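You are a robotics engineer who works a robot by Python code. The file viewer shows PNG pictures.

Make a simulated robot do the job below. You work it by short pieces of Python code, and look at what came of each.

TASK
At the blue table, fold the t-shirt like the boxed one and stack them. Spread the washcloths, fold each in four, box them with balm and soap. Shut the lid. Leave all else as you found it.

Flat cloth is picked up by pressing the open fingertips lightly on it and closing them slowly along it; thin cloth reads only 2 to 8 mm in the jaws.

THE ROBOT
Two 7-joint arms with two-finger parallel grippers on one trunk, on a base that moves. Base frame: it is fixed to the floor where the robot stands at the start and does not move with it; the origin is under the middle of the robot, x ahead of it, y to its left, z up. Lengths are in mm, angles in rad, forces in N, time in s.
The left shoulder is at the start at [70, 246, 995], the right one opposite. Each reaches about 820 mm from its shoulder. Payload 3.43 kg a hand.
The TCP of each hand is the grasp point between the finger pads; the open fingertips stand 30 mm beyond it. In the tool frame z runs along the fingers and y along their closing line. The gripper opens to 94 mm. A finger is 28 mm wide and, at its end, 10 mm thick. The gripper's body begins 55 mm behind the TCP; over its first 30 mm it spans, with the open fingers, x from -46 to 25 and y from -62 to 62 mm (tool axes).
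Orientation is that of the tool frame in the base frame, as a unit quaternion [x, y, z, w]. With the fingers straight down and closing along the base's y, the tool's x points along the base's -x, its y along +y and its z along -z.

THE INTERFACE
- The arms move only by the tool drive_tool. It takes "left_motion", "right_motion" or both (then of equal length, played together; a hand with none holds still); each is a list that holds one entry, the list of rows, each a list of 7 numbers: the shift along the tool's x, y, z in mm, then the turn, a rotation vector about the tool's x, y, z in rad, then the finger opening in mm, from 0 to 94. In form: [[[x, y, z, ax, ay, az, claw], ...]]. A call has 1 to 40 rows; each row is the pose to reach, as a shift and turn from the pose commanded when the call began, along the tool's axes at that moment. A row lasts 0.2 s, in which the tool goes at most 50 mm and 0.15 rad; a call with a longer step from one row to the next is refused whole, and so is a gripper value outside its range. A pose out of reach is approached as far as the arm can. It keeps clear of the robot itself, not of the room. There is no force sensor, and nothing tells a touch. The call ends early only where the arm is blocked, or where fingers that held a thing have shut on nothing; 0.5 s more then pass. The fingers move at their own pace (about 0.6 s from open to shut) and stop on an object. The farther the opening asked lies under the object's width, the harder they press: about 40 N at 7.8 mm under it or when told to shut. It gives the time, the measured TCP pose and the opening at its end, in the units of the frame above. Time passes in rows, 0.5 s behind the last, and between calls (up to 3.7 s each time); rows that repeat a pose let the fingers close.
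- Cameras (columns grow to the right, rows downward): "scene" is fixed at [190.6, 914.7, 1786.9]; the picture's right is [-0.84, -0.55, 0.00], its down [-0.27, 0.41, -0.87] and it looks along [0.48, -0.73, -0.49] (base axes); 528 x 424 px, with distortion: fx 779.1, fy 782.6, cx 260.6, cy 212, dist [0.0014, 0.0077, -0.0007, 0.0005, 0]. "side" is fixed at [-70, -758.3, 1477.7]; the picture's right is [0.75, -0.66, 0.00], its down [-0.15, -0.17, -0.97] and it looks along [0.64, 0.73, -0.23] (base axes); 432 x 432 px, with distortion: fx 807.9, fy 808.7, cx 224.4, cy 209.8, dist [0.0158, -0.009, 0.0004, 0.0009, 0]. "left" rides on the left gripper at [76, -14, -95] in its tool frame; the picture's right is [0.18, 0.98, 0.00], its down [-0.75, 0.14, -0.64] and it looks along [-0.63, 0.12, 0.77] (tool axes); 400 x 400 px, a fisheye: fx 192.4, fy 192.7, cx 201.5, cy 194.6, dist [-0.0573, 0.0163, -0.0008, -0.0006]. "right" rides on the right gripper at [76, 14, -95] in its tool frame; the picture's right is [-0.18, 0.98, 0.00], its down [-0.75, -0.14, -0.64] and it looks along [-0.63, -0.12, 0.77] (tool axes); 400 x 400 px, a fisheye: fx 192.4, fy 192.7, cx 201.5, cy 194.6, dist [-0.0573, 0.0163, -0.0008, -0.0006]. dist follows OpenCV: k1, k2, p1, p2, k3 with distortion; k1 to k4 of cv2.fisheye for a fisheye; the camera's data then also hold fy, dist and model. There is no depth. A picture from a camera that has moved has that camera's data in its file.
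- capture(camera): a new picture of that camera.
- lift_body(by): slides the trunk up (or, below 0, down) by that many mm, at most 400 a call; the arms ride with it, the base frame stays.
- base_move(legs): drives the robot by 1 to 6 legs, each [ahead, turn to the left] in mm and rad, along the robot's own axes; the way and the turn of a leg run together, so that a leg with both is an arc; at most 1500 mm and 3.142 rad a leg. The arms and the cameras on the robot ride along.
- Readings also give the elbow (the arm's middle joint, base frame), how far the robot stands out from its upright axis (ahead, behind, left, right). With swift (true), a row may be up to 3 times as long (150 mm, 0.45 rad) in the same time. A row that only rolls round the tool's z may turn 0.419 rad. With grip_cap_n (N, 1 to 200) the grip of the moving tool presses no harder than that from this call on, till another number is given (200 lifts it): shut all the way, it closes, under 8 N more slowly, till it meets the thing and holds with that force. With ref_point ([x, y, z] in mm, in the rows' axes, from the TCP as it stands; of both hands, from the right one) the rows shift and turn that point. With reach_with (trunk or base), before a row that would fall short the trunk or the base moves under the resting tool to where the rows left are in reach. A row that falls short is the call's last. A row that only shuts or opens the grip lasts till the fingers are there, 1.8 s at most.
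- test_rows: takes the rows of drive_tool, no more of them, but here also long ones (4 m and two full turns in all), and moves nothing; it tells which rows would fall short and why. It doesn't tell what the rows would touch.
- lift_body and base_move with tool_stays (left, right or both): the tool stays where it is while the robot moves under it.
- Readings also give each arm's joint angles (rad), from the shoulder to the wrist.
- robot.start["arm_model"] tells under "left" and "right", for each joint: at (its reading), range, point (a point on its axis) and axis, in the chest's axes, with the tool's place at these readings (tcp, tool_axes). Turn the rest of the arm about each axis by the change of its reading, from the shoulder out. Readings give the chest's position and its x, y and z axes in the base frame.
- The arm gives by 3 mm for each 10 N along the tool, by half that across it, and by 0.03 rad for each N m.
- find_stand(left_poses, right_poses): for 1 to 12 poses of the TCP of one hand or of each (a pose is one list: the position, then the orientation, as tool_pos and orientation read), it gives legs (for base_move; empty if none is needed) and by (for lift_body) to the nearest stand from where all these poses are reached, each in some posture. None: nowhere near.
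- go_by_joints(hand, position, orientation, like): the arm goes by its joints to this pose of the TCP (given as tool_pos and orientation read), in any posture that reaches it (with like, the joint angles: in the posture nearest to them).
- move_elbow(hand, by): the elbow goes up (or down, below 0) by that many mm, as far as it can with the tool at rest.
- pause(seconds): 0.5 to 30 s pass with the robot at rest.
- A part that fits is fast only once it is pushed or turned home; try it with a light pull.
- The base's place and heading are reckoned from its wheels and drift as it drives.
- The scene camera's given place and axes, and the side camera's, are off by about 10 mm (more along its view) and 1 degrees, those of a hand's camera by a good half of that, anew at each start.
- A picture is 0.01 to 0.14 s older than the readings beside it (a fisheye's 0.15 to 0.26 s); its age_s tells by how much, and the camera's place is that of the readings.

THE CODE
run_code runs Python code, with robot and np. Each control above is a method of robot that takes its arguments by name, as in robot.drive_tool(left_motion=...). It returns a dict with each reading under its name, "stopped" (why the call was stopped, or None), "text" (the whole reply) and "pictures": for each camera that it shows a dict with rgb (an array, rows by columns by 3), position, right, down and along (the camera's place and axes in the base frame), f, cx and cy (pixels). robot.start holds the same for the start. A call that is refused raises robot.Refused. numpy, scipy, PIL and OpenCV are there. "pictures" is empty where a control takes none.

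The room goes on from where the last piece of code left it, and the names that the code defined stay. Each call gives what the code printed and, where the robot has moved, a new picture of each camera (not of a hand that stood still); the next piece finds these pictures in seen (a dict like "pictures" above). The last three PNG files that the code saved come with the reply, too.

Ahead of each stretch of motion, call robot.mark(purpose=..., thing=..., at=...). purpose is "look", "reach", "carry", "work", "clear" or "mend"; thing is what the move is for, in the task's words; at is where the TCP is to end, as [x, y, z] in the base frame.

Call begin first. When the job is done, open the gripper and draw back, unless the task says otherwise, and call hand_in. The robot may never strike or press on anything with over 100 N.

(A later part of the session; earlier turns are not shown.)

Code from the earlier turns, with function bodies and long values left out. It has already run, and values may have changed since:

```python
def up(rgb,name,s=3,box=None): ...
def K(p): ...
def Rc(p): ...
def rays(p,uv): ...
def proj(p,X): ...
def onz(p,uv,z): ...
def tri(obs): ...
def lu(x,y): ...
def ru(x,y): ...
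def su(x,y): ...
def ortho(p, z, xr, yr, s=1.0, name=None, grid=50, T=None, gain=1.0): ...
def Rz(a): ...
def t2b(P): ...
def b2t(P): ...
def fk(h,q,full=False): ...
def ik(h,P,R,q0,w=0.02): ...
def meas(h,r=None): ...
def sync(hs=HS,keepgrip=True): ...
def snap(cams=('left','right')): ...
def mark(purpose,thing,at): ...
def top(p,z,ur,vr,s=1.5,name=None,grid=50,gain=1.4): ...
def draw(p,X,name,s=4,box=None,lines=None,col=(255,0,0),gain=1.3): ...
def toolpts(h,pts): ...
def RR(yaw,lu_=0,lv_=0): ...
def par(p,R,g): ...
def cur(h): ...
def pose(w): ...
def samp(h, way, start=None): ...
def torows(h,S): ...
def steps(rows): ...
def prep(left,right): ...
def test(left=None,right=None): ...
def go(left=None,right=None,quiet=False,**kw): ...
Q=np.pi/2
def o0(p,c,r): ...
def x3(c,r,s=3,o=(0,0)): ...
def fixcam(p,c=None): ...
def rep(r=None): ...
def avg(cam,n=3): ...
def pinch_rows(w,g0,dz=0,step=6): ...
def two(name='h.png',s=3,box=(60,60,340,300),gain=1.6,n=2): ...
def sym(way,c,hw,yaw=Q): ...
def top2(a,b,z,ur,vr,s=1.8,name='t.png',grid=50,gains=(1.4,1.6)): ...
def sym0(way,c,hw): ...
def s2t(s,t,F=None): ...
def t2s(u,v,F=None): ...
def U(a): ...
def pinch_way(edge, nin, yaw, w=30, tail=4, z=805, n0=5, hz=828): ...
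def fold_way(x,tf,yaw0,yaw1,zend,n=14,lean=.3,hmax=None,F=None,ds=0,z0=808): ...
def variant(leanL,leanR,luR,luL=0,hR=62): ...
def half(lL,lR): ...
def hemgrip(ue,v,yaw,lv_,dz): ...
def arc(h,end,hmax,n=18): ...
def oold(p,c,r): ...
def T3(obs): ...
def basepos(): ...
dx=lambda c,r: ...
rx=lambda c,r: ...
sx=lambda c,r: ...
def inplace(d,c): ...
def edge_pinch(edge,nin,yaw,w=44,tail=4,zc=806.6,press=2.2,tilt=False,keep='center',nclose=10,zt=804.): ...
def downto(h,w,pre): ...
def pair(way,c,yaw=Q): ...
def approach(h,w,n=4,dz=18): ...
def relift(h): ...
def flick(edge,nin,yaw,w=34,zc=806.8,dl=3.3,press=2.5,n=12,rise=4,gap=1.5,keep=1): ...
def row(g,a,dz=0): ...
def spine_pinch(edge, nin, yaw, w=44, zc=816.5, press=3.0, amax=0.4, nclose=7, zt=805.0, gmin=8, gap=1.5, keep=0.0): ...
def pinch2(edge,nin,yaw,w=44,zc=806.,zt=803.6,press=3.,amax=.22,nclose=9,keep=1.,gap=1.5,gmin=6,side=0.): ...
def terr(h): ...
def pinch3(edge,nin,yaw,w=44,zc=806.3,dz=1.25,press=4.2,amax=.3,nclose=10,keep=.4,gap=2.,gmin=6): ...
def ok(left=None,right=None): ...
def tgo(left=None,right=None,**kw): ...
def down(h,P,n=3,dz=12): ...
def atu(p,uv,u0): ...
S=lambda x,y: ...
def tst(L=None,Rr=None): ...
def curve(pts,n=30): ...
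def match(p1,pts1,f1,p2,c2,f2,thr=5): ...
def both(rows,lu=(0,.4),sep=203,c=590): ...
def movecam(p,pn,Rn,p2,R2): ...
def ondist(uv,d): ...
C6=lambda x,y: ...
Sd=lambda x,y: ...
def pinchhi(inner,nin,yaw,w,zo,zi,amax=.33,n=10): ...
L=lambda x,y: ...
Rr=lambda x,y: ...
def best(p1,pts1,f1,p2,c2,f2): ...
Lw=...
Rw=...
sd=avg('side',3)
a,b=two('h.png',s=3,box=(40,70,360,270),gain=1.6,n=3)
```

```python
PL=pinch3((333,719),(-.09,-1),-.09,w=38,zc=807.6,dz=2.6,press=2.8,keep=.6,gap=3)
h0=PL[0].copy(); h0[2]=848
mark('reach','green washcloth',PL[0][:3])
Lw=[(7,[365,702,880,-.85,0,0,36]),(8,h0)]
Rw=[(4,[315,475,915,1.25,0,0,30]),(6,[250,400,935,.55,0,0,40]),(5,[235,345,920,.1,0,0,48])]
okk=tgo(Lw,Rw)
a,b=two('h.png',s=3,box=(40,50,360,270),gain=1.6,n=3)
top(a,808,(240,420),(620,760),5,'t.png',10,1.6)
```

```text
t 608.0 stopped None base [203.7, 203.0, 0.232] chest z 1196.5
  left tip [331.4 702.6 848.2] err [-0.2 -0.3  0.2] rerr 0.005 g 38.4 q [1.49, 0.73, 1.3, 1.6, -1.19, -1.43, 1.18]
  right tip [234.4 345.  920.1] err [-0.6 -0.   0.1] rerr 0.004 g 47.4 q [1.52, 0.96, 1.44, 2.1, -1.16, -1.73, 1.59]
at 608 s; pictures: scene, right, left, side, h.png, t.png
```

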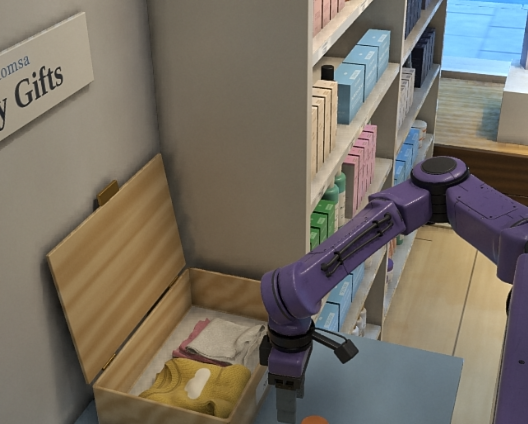

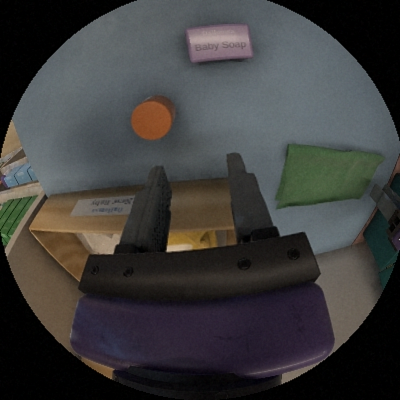

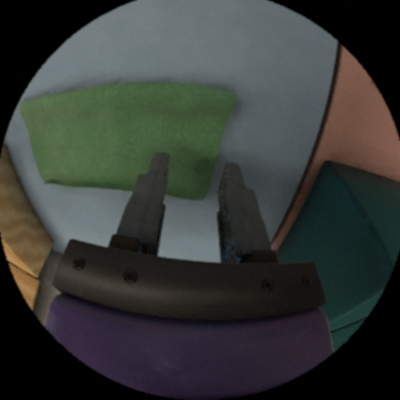

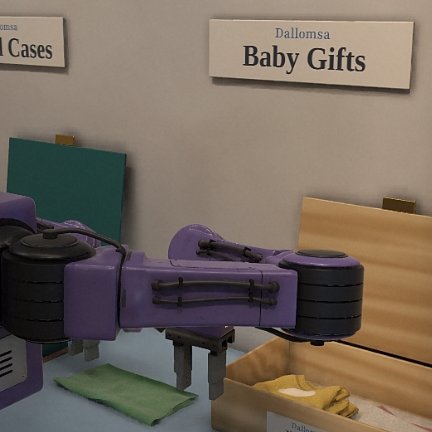

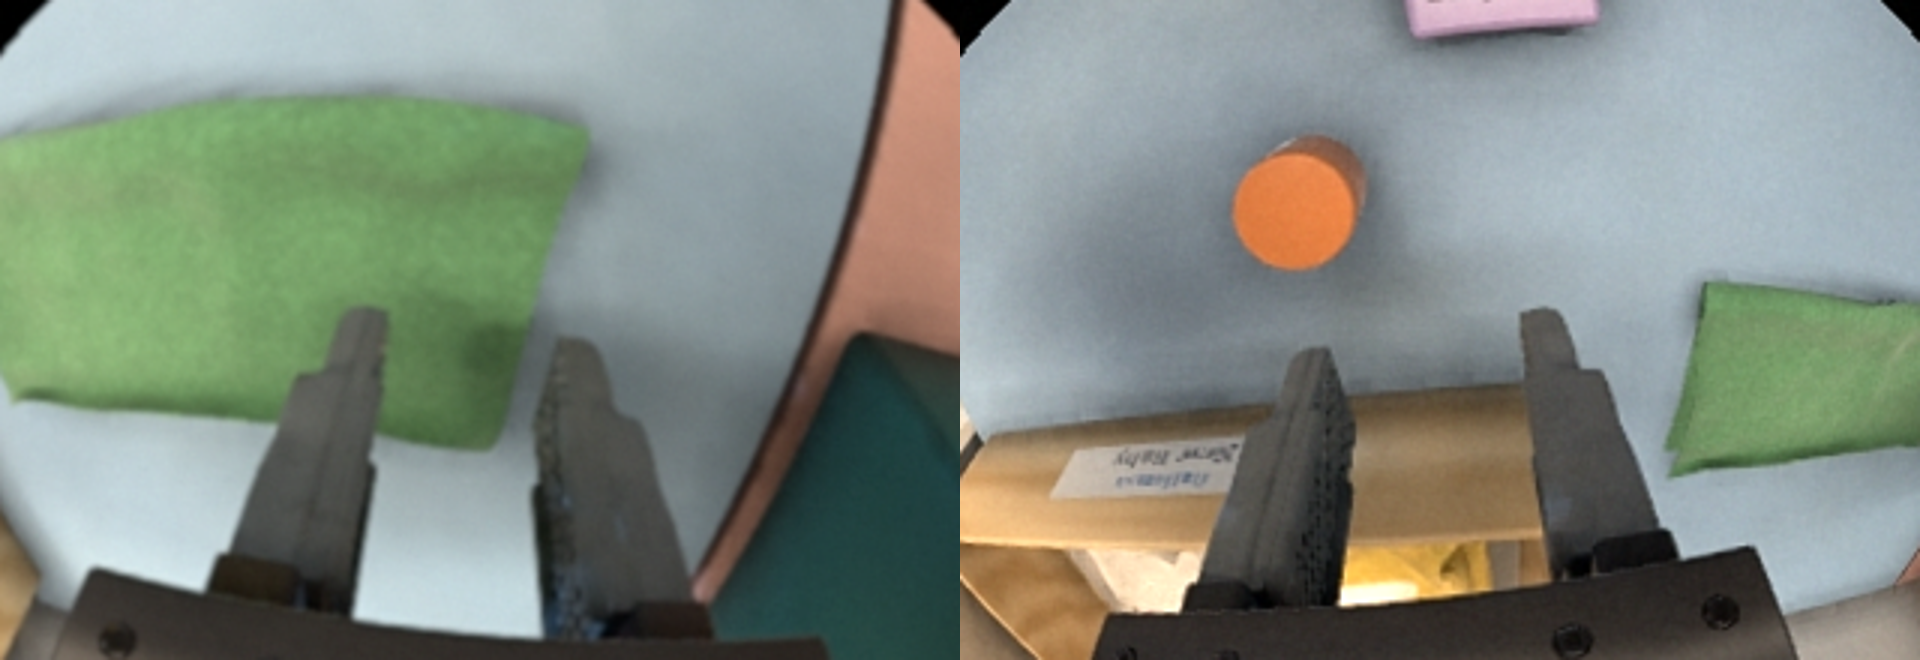

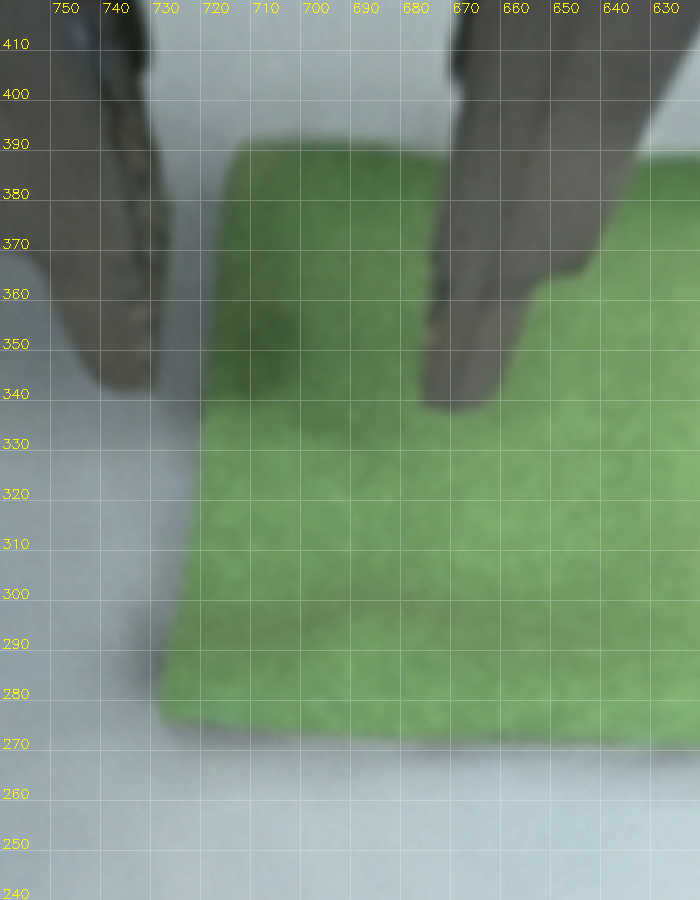

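```python
PL=pinch3((333,719.5),(-.08,-1),-.08,w=39,zc=807.6,dz=2.6,press=2.8,keep=.6,gap=2.5)
okk=tgo(np.vstack([down('left',PL,n=2,dz=14),PL]),None)
print(PL[-1].round(2))
AL=arc('left',[329,515,817,-.03,0,.2,0],70,18)
print(ok(AL,None))
mark('work','green washcloth',(329,515,817))
okk=okk and tgo(AL[:6],None)
a,b=two('h.png',s=3,box=(60,70,400,270),gain=1.6,n=2)
sd=avg('side',3); draw(sd,None,'s.png',8,(45,335,200,432),gain=1.8)
```

```text
t 612.1 stopped None base [203.7, 203.0, 0.232] chest z 1195.9
  left tip [331.2 693.9 806.8] err [0.4 1.1 2.4] rerr 0.005 g 3.8 q [1.38, 0.73, 1.33, 1.52, -1.2, -1.27, 1.03]
  right tip [233.8 345.1 920.3] err [-1.2  0.1  0.3] rerr 0.004 g 47.4 q [1.52, 0.96, 1.44, 2.1, -1.15, -1.73, 1.59]
[330.9 692.7 804.5  -0.1  -0.   -0.2   0. ]
True
t 613.9 stopped None base [203.7, 203.0, 0.232] chest z 1196.4
  left tip [330.7 658.4 863. ] err [ 0.3 -0.1  0.9] rerr 0.008 g 3.8 q [1.5, 0.64, 1.33, 1.58, -1.15, -1.47, 1.29]
  right tip [234.5 344.9 920. ] err [-0.5 -0.1  0. ] rerr 0.004 g 47.4 q [1.52, 0.96, 1.44, 2.1, -1.15, -1.73, 1.59]
at 614 s; pictures: scene, left, side, s.png
```

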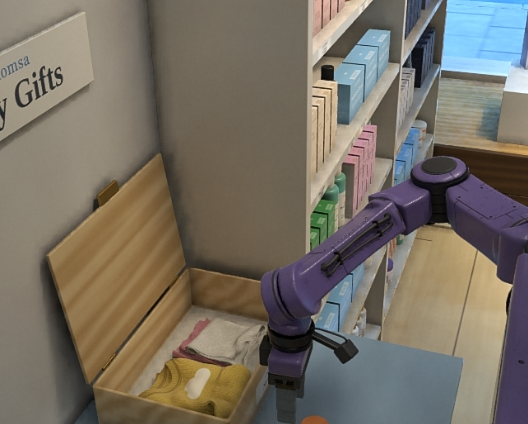

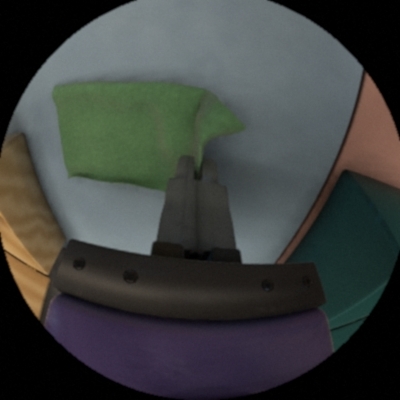

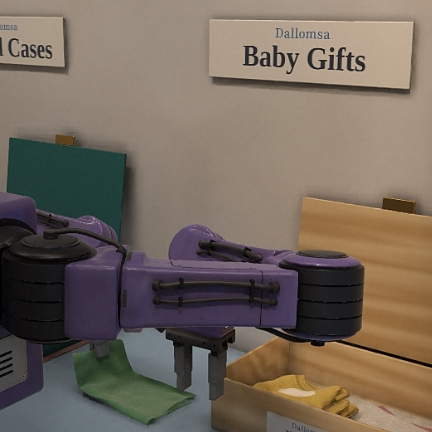

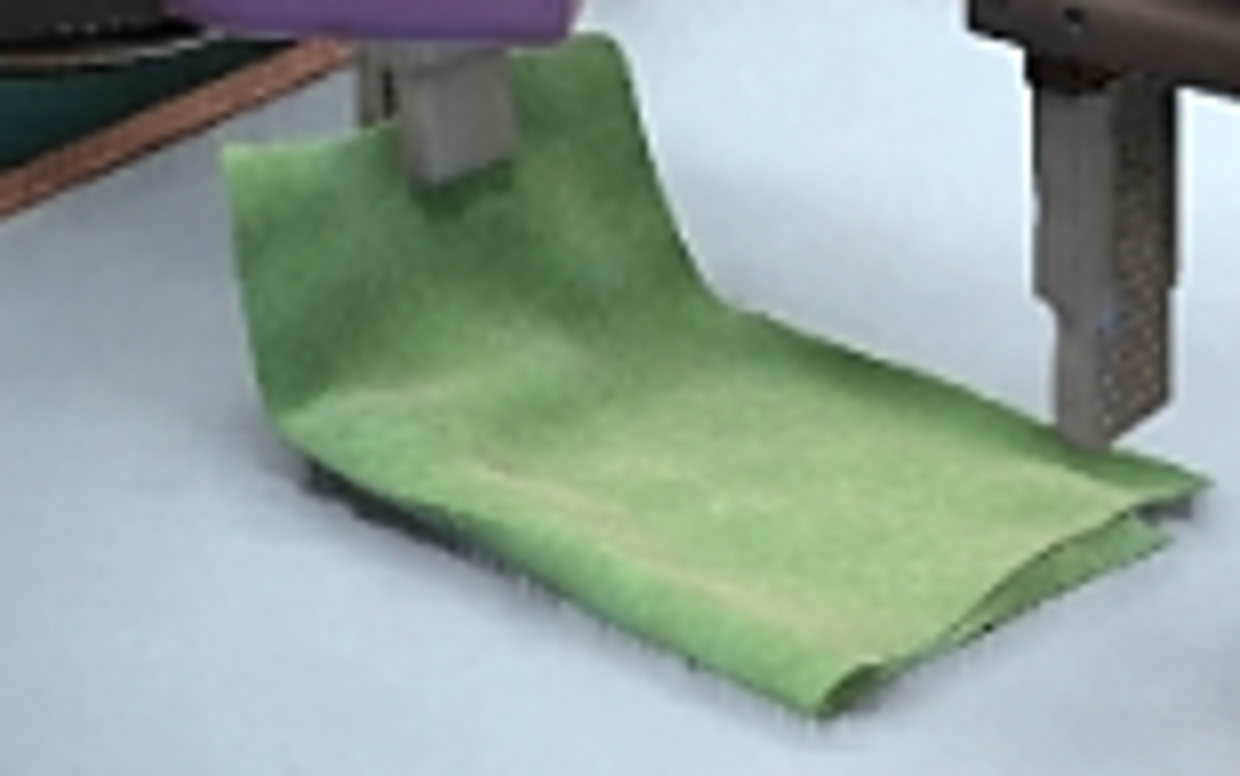

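```python
okk=tgo(AL[6:14],None)
a,b=two('h.png',s=3,box=(60,70,400,270),gain=1.6,n=3)
sd=avg('side',3); draw(sd,None,'s.png',8,(45,335,200,432),gain=1.8)
top2(a,b,808,(240,420),(440,660),s=4,name='t.png',grid=20,gains=(1.5,1.8))
```

```text
t 616.0 stopped None base [203.7, 203.0, 0.232] chest z 1194.6
  left tip [329.  526.1 851.6] err [-0.3 -0.4  0.8] rerr 0.009 g 3.8 q [1.54, 0.1, 1.23, 1.25, -1.08, -1.61, 1.58]
  right tip [234.4 345.  920.1] err [-0.6 -0.   0.1] rerr 0.004 g 47.4 q [1.52, 0.96, 1.44, 2.1, -1.15, -1.73, 1.59]
at 616 s; pictures: scene, left, side, s.png, t.png
```

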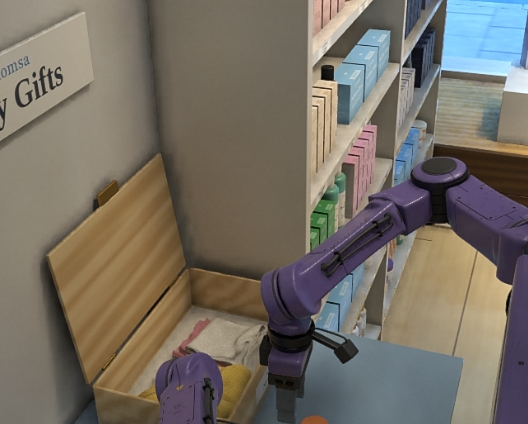

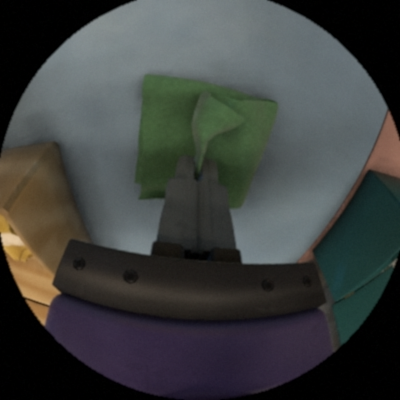

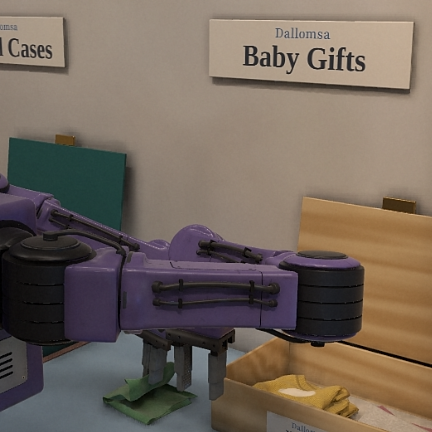

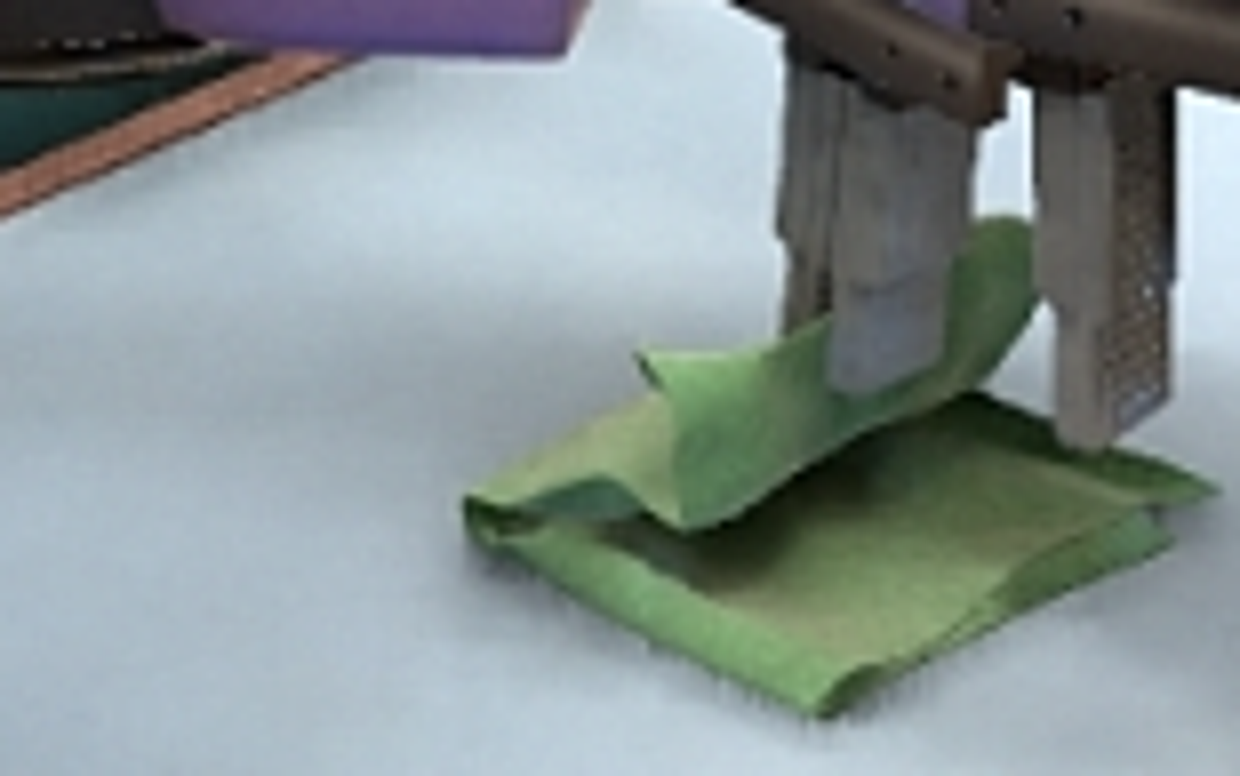

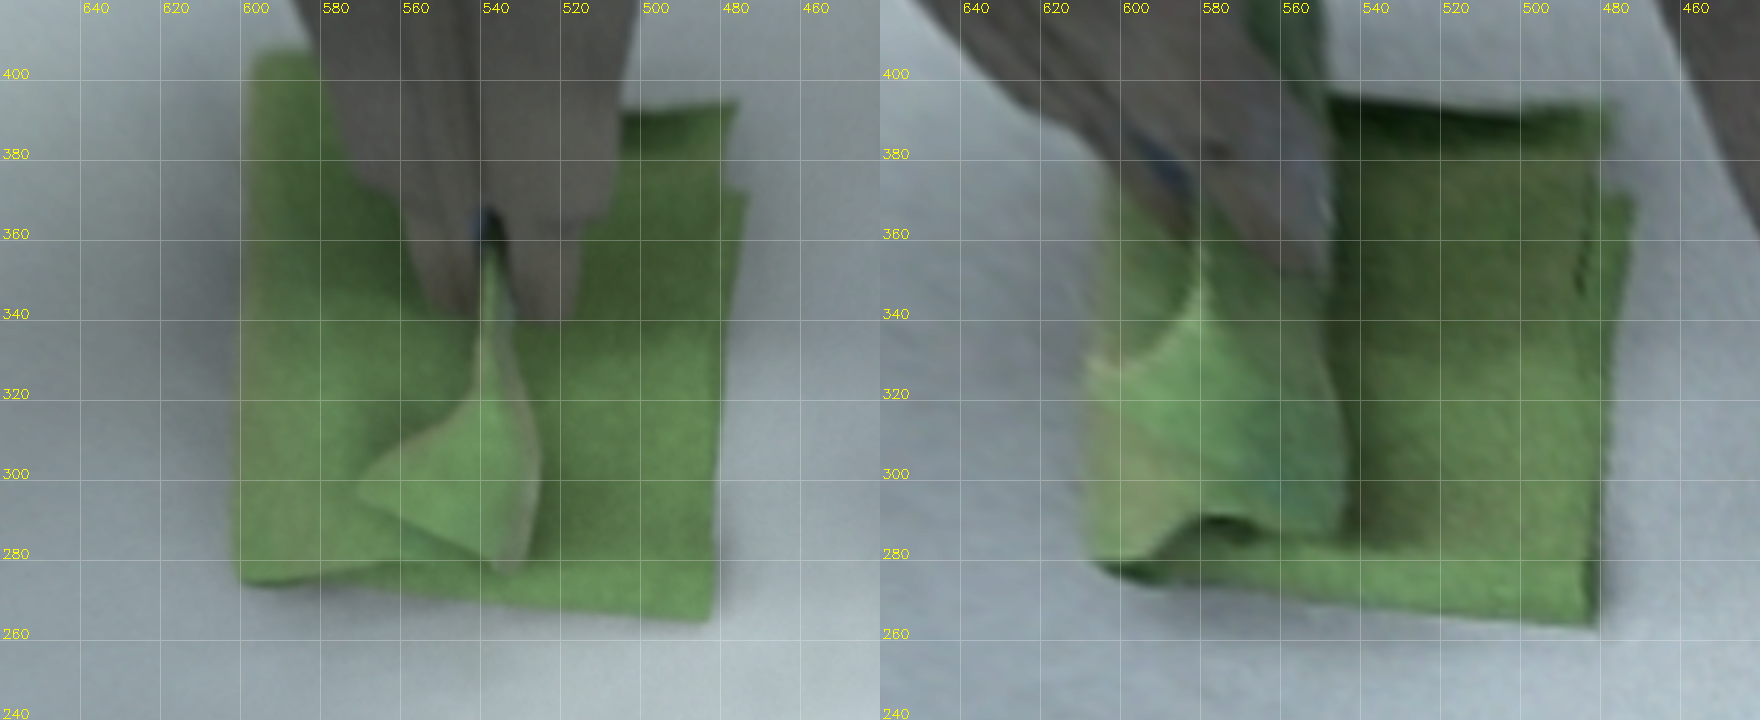

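```python
Lw=[(2,[326,518,832,-.06,0,.17,0]),(2,[325,515,817,-.07,0,.2,0]),(2,[325,513,816.5,-.07,0,.17,18]),(1,[324,510,816,-.07,0,.14,18]),(4,[314,478,816,-.07,0,.02,18]),(3,[312,482,865,-.07,0,0,26])]
okk=tgo(Lw,None)
a,b=two('h.png',s=3,box=(60,50,400,270),gain=1.6,n=3)
sd=avg('side',3); draw(sd,None,'s.png',10,(85,355,205,432),gain=1.8)
top2(a,b,810,(240,420),(440,660),s=4,name='t.png',grid=20,gains=(1.5,1.8))
```

```text
t 619.1 stopped None base [203.7, 203.0, 0.232] chest z 1195.7
  left tip [312.  481.5 866.2] err [-0.2 -0.5  1.2] rerr 0.008 g 24.3 q [1.52, 0.1, 1.3, 1.31, -1.1, -1.53, 1.58]
  right tip [234.4 344.9 920. ] err [-0.6 -0.1  0. ] rerr 0.004 g 47.4 q [1.52, 0.96, 1.44, 2.1, -1.15, -1.73, 1.59]
at 619 s; pictures: scene, left, side, s.png, t.png
```

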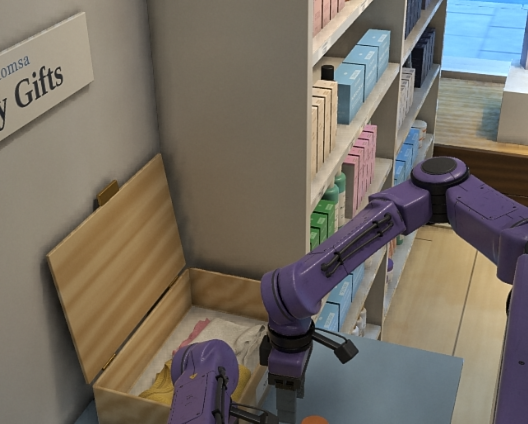

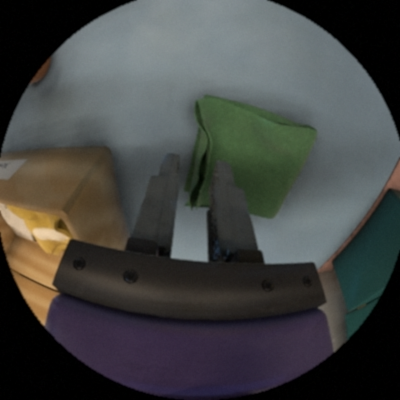

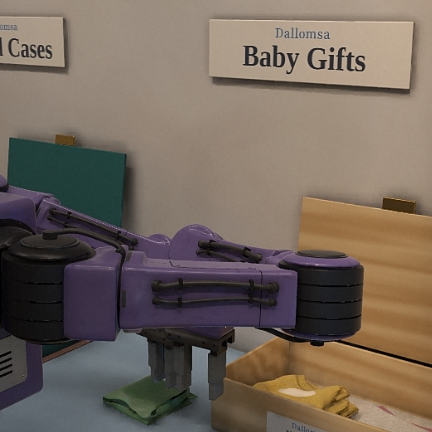

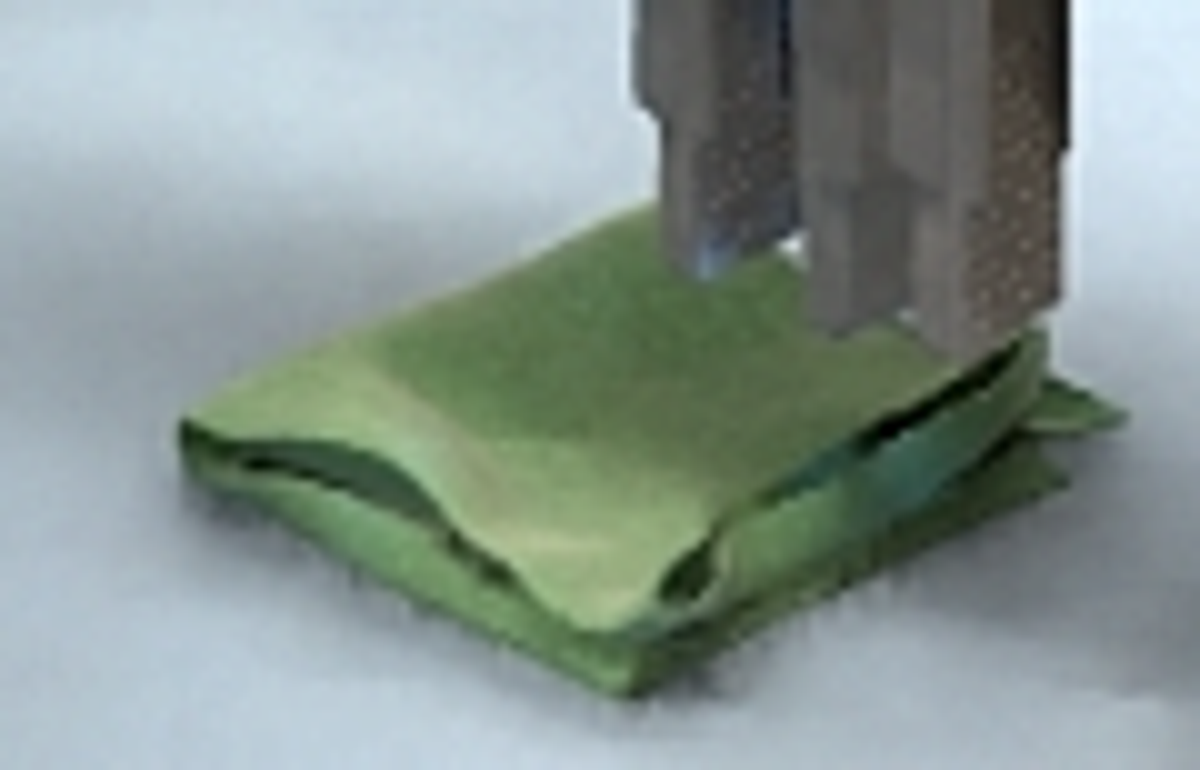

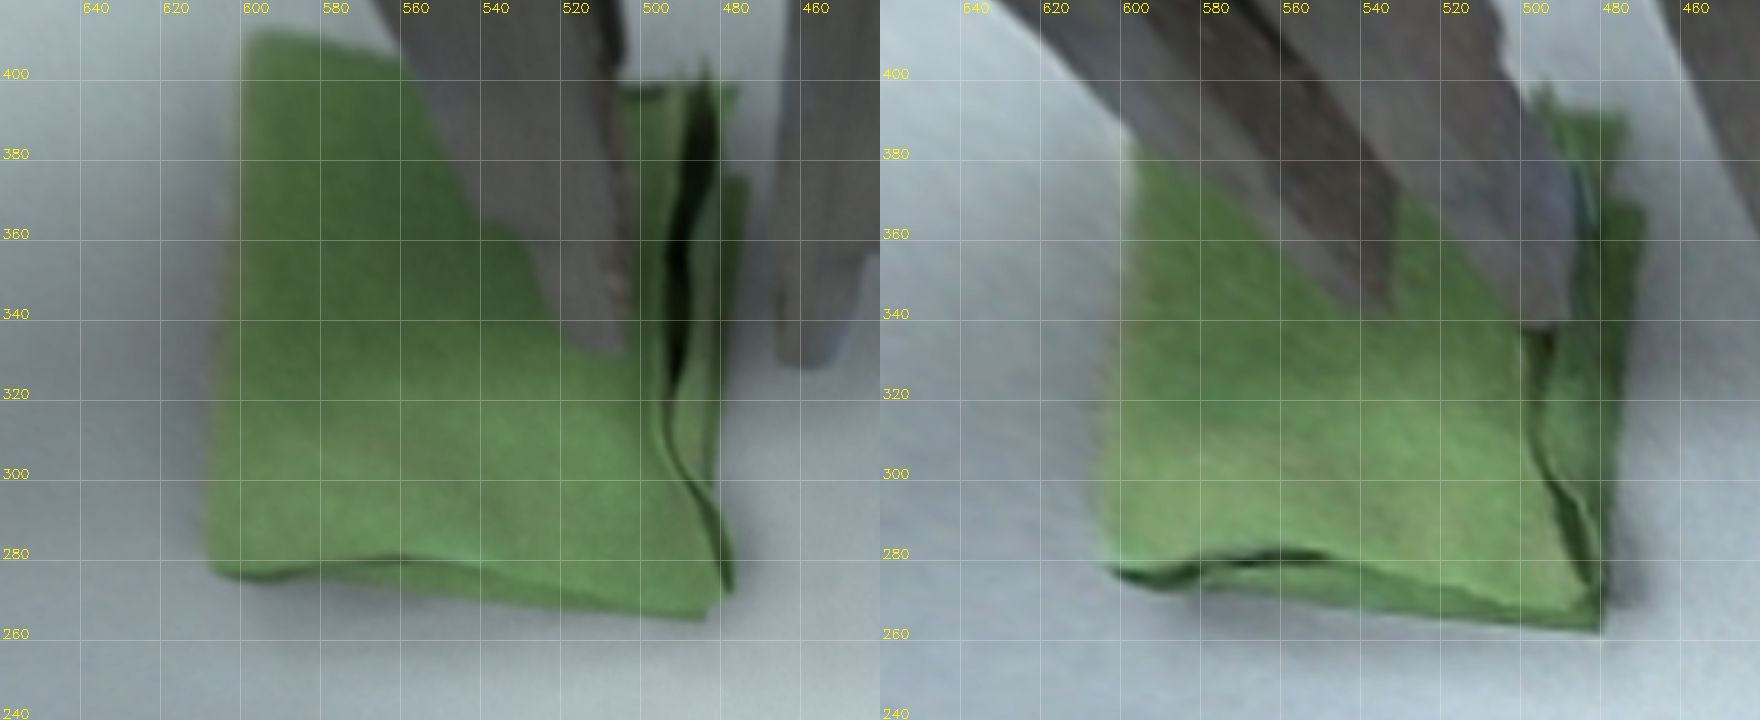

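```python
mark('clear','green washcloth',(250,700,925))
P=pinch3((330,477),(.07,1),-.07,w=41,zc=810,dz=4.6,press=2.6,amax=.3,nclose=10,keep=.5,gap=2.5)
h0=P[0].copy(); h0[2]=856
Lw=[(3,[305,520,895,-.1,0,0,28]),(6,[262,690,920,-.3,0,0,32]),(4,[255,705,922,-.3,0,0,32])]
Rw=[(3,[240,352,922,.1,0,0,45]),(6,[305,462,905,0,0,.05,41]),(4,h0)]
mark('reach','green washcloth',P[0][:3])
okk=tgo(Lw,Rw)
a,b=two('h.png',s=3,box=(40,50,360,270),gain=1.6,n=3)
top(b,808,(240,420),(440,620),5,'t.png',10,1.9)
```

```text
t 622.3 stopped None base [203.7, 203.0, 0.232] chest z 1196.4
  left tip [255.2 704.8 922.5] err [ 0.2 -0.2  0.5] rerr 0.003 g 30.3 q [1.66, 0.91, 1.3, 2.0, -1.12, -1.64, 1.26]
  right tip [330.2 495.  856.4] err [-1.   0.1  0.4] rerr 0.004 g 41.4 q [1.36, 0.38, 1.49, 1.45, -1.25, -1.56, 1.63]
at 622 s; pictures: scene, right, left, side, h.png, t.png
```

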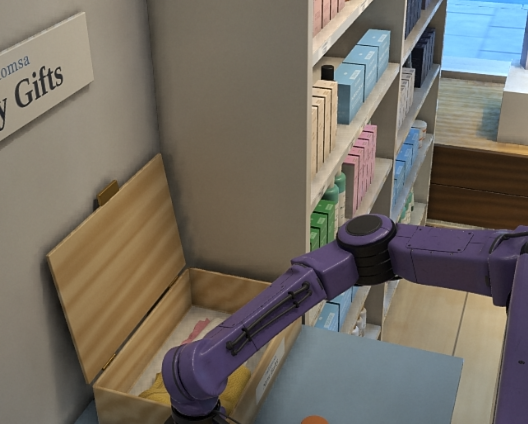

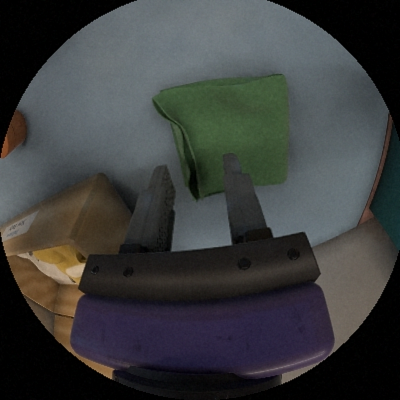

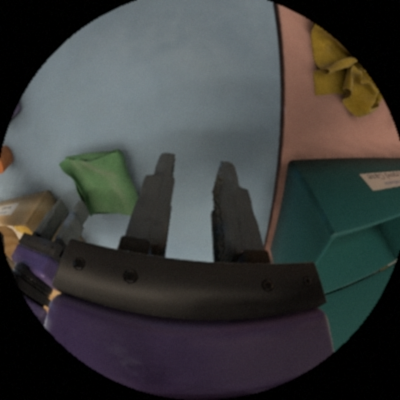

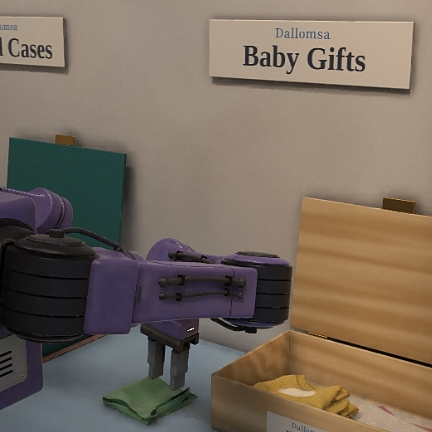

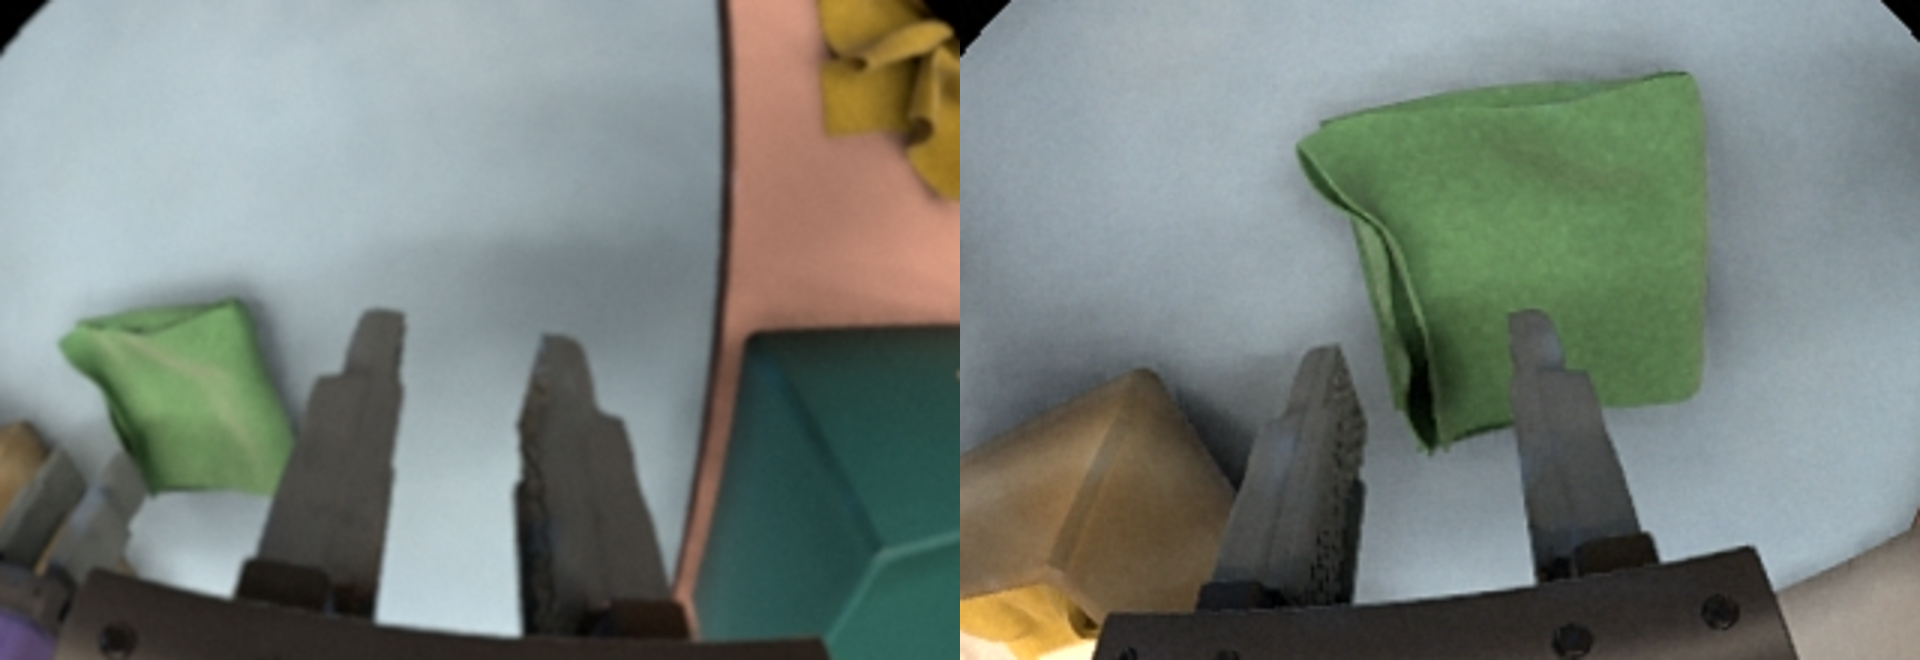

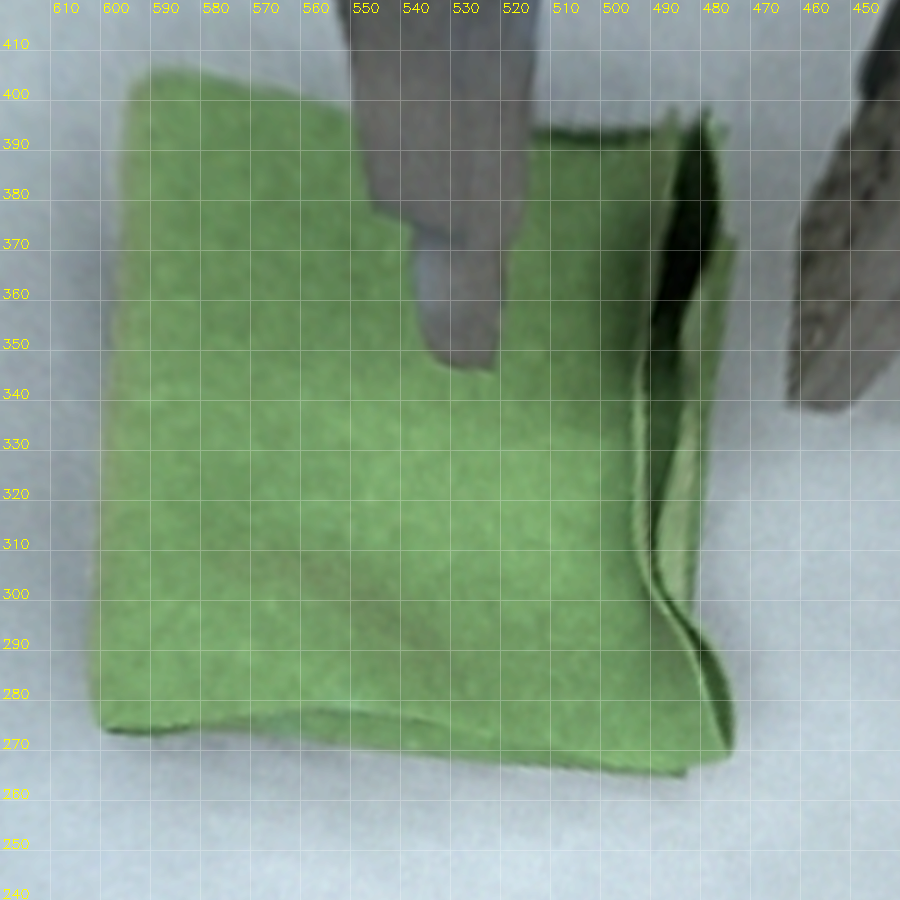

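```python
P=pinch3((330,478),(.11,1),-.11,w=42,zc=810,dz=4.6,press=2.6,amax=.3,nclose=10,keep=.55,gap=2.5)
print(P[-1].round(2))
okk=tgo(None,np.vstack([down('right',P,n=2,dz=16),P]))
mark('carry','green washcloth',(334,520,858))
okk=okk and tgo(None,[(2,[333,508,818,-.11,0.02,.24,0]),(4,[334,520,858,-.11,0,.1,0])])
a,b=two('h.png',s=3.2,box=(40,50,320,290),gain=1.6,n=2)
sd=avg('side',2); draw(sd,None,'s.png',8,(85,335,210,432),gain=1.8)
```

```text
[333.1 506.2 806.8  -0.1   0.    0.3   0. ]
t 626.4 stopped None base [203.7, 203.0, 0.232] chest z 1196.0
  left tip [254.7 704.6 922.7] err [-0.3 -0.4  0.7] rerr 0.003 g 30.3 q [1.66, 0.91, 1.3, 2.0, -1.11, -1.64, 1.26]
  right tip [331.7 506.3 809.2] err [-1.4  0.   2.5] rerr 0.004 g 8.1 q [1.22, 0.45, 1.52, 1.44, -1.38, -1.24, 1.46]
t 628.2 stopped None base [203.7, 203.0, 0.232] chest z 1195.6
  left tip [255.3 704.6 922.5] err [ 0.3 -0.5  0.5] rerr 0.003 g 30.3 q [1.66, 0.91, 1.3, 2.0, -1.11, -1.64, 1.26]
  right tip [332.8 519.7 857.9] err [-1.1 -0.3 -0.1] rerr 0.003 g 6.5 q [1.37, 0.3, 1.48, 1.38, -1.23, -1.55, 1.67]
at 628 s; pictures: scene, right, side, h.png, s.png
```

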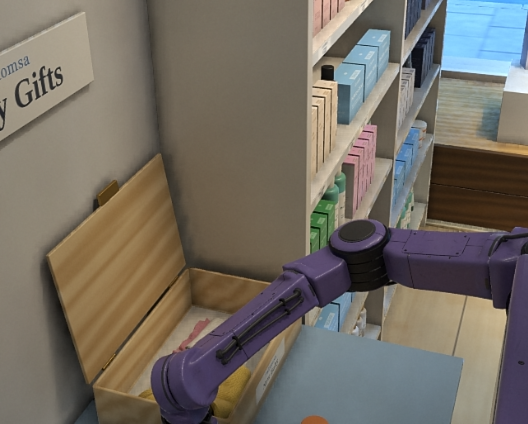

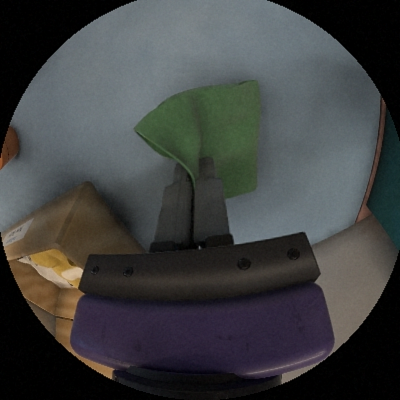

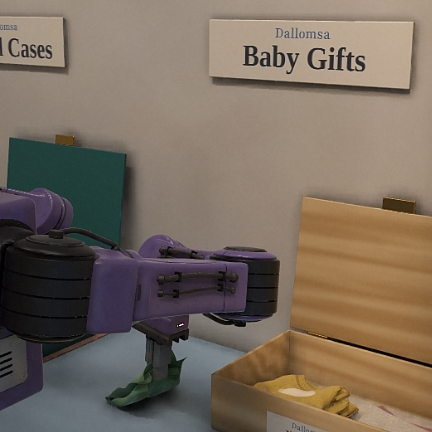

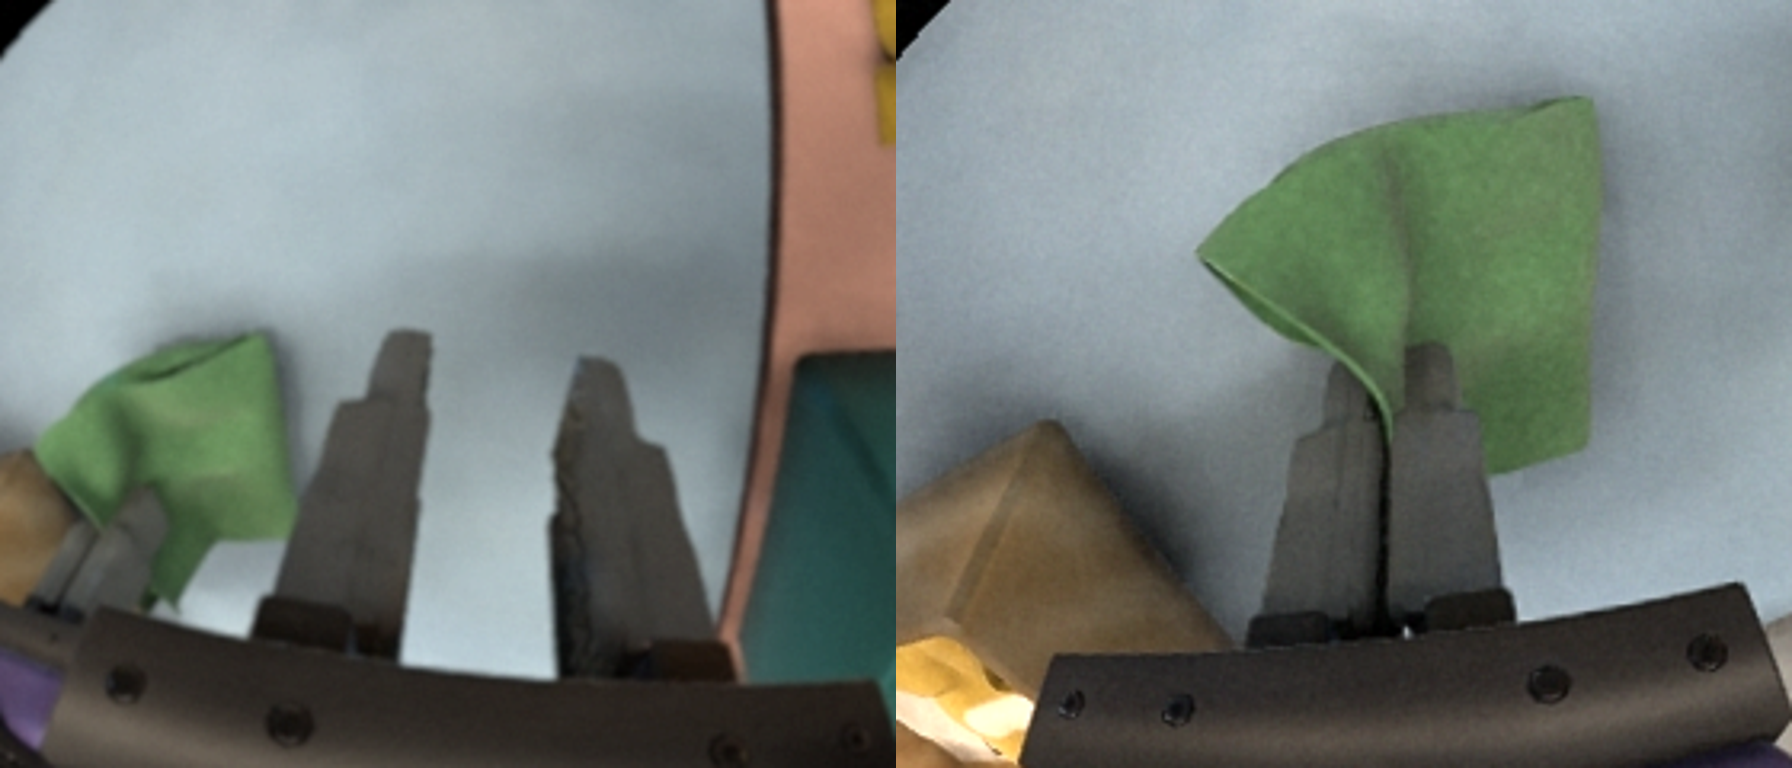

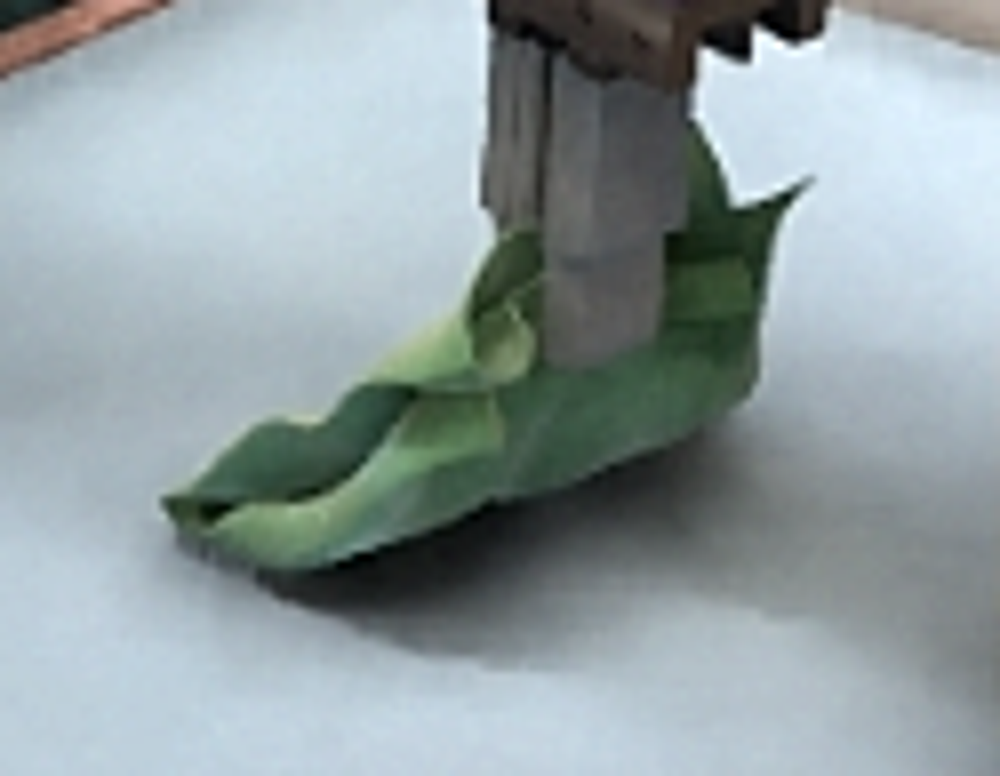

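```python
mark('carry','green washcloth',(487,123,972))
okk=tgo(None,[(5,[326,515,945,-.15,0.03,.03,0]),(5,[318,445,1012,-.45,.08,0,0]),(7,[365,290,1030,-1.0,.17,0,0]),(7,[455,148,1012,-1.46,.25,0,0]),(4,[487,123,972,-Q,.27,0,0])])
b=avg('right',3); draw(b,None,'h.png',2.6,None,gain=1.7)
s=avg('side',3); draw(s,None,'s.png',4,(200,240,432,432),gain=1.4)
s2=avg('scene',3); draw(s2,None,'s2.png',4,(60,200,330,424),gain=1.2)
```

```text
t 634.3 stopped None base [203.7, 203.0, 0.232] chest z 1198.1
  left tip [255.2 704.6 922.2] err [ 0.2 -0.4  0.2] rerr 0.003 g 30.3 q [1.66, 0.91, 1.3, 2.0, -1.12, -1.63, 1.26]
  right tip [486.9 123.4 972.2] err [-0.1  0.6  0.2] rerr 0.007 g 6.1 q [1.6, 0.85, 1.46, 1.08, -1.16, -1.48, 2.25]
at 637 s; pictures: scene, right, side, h.png, s.png, s2.png
```

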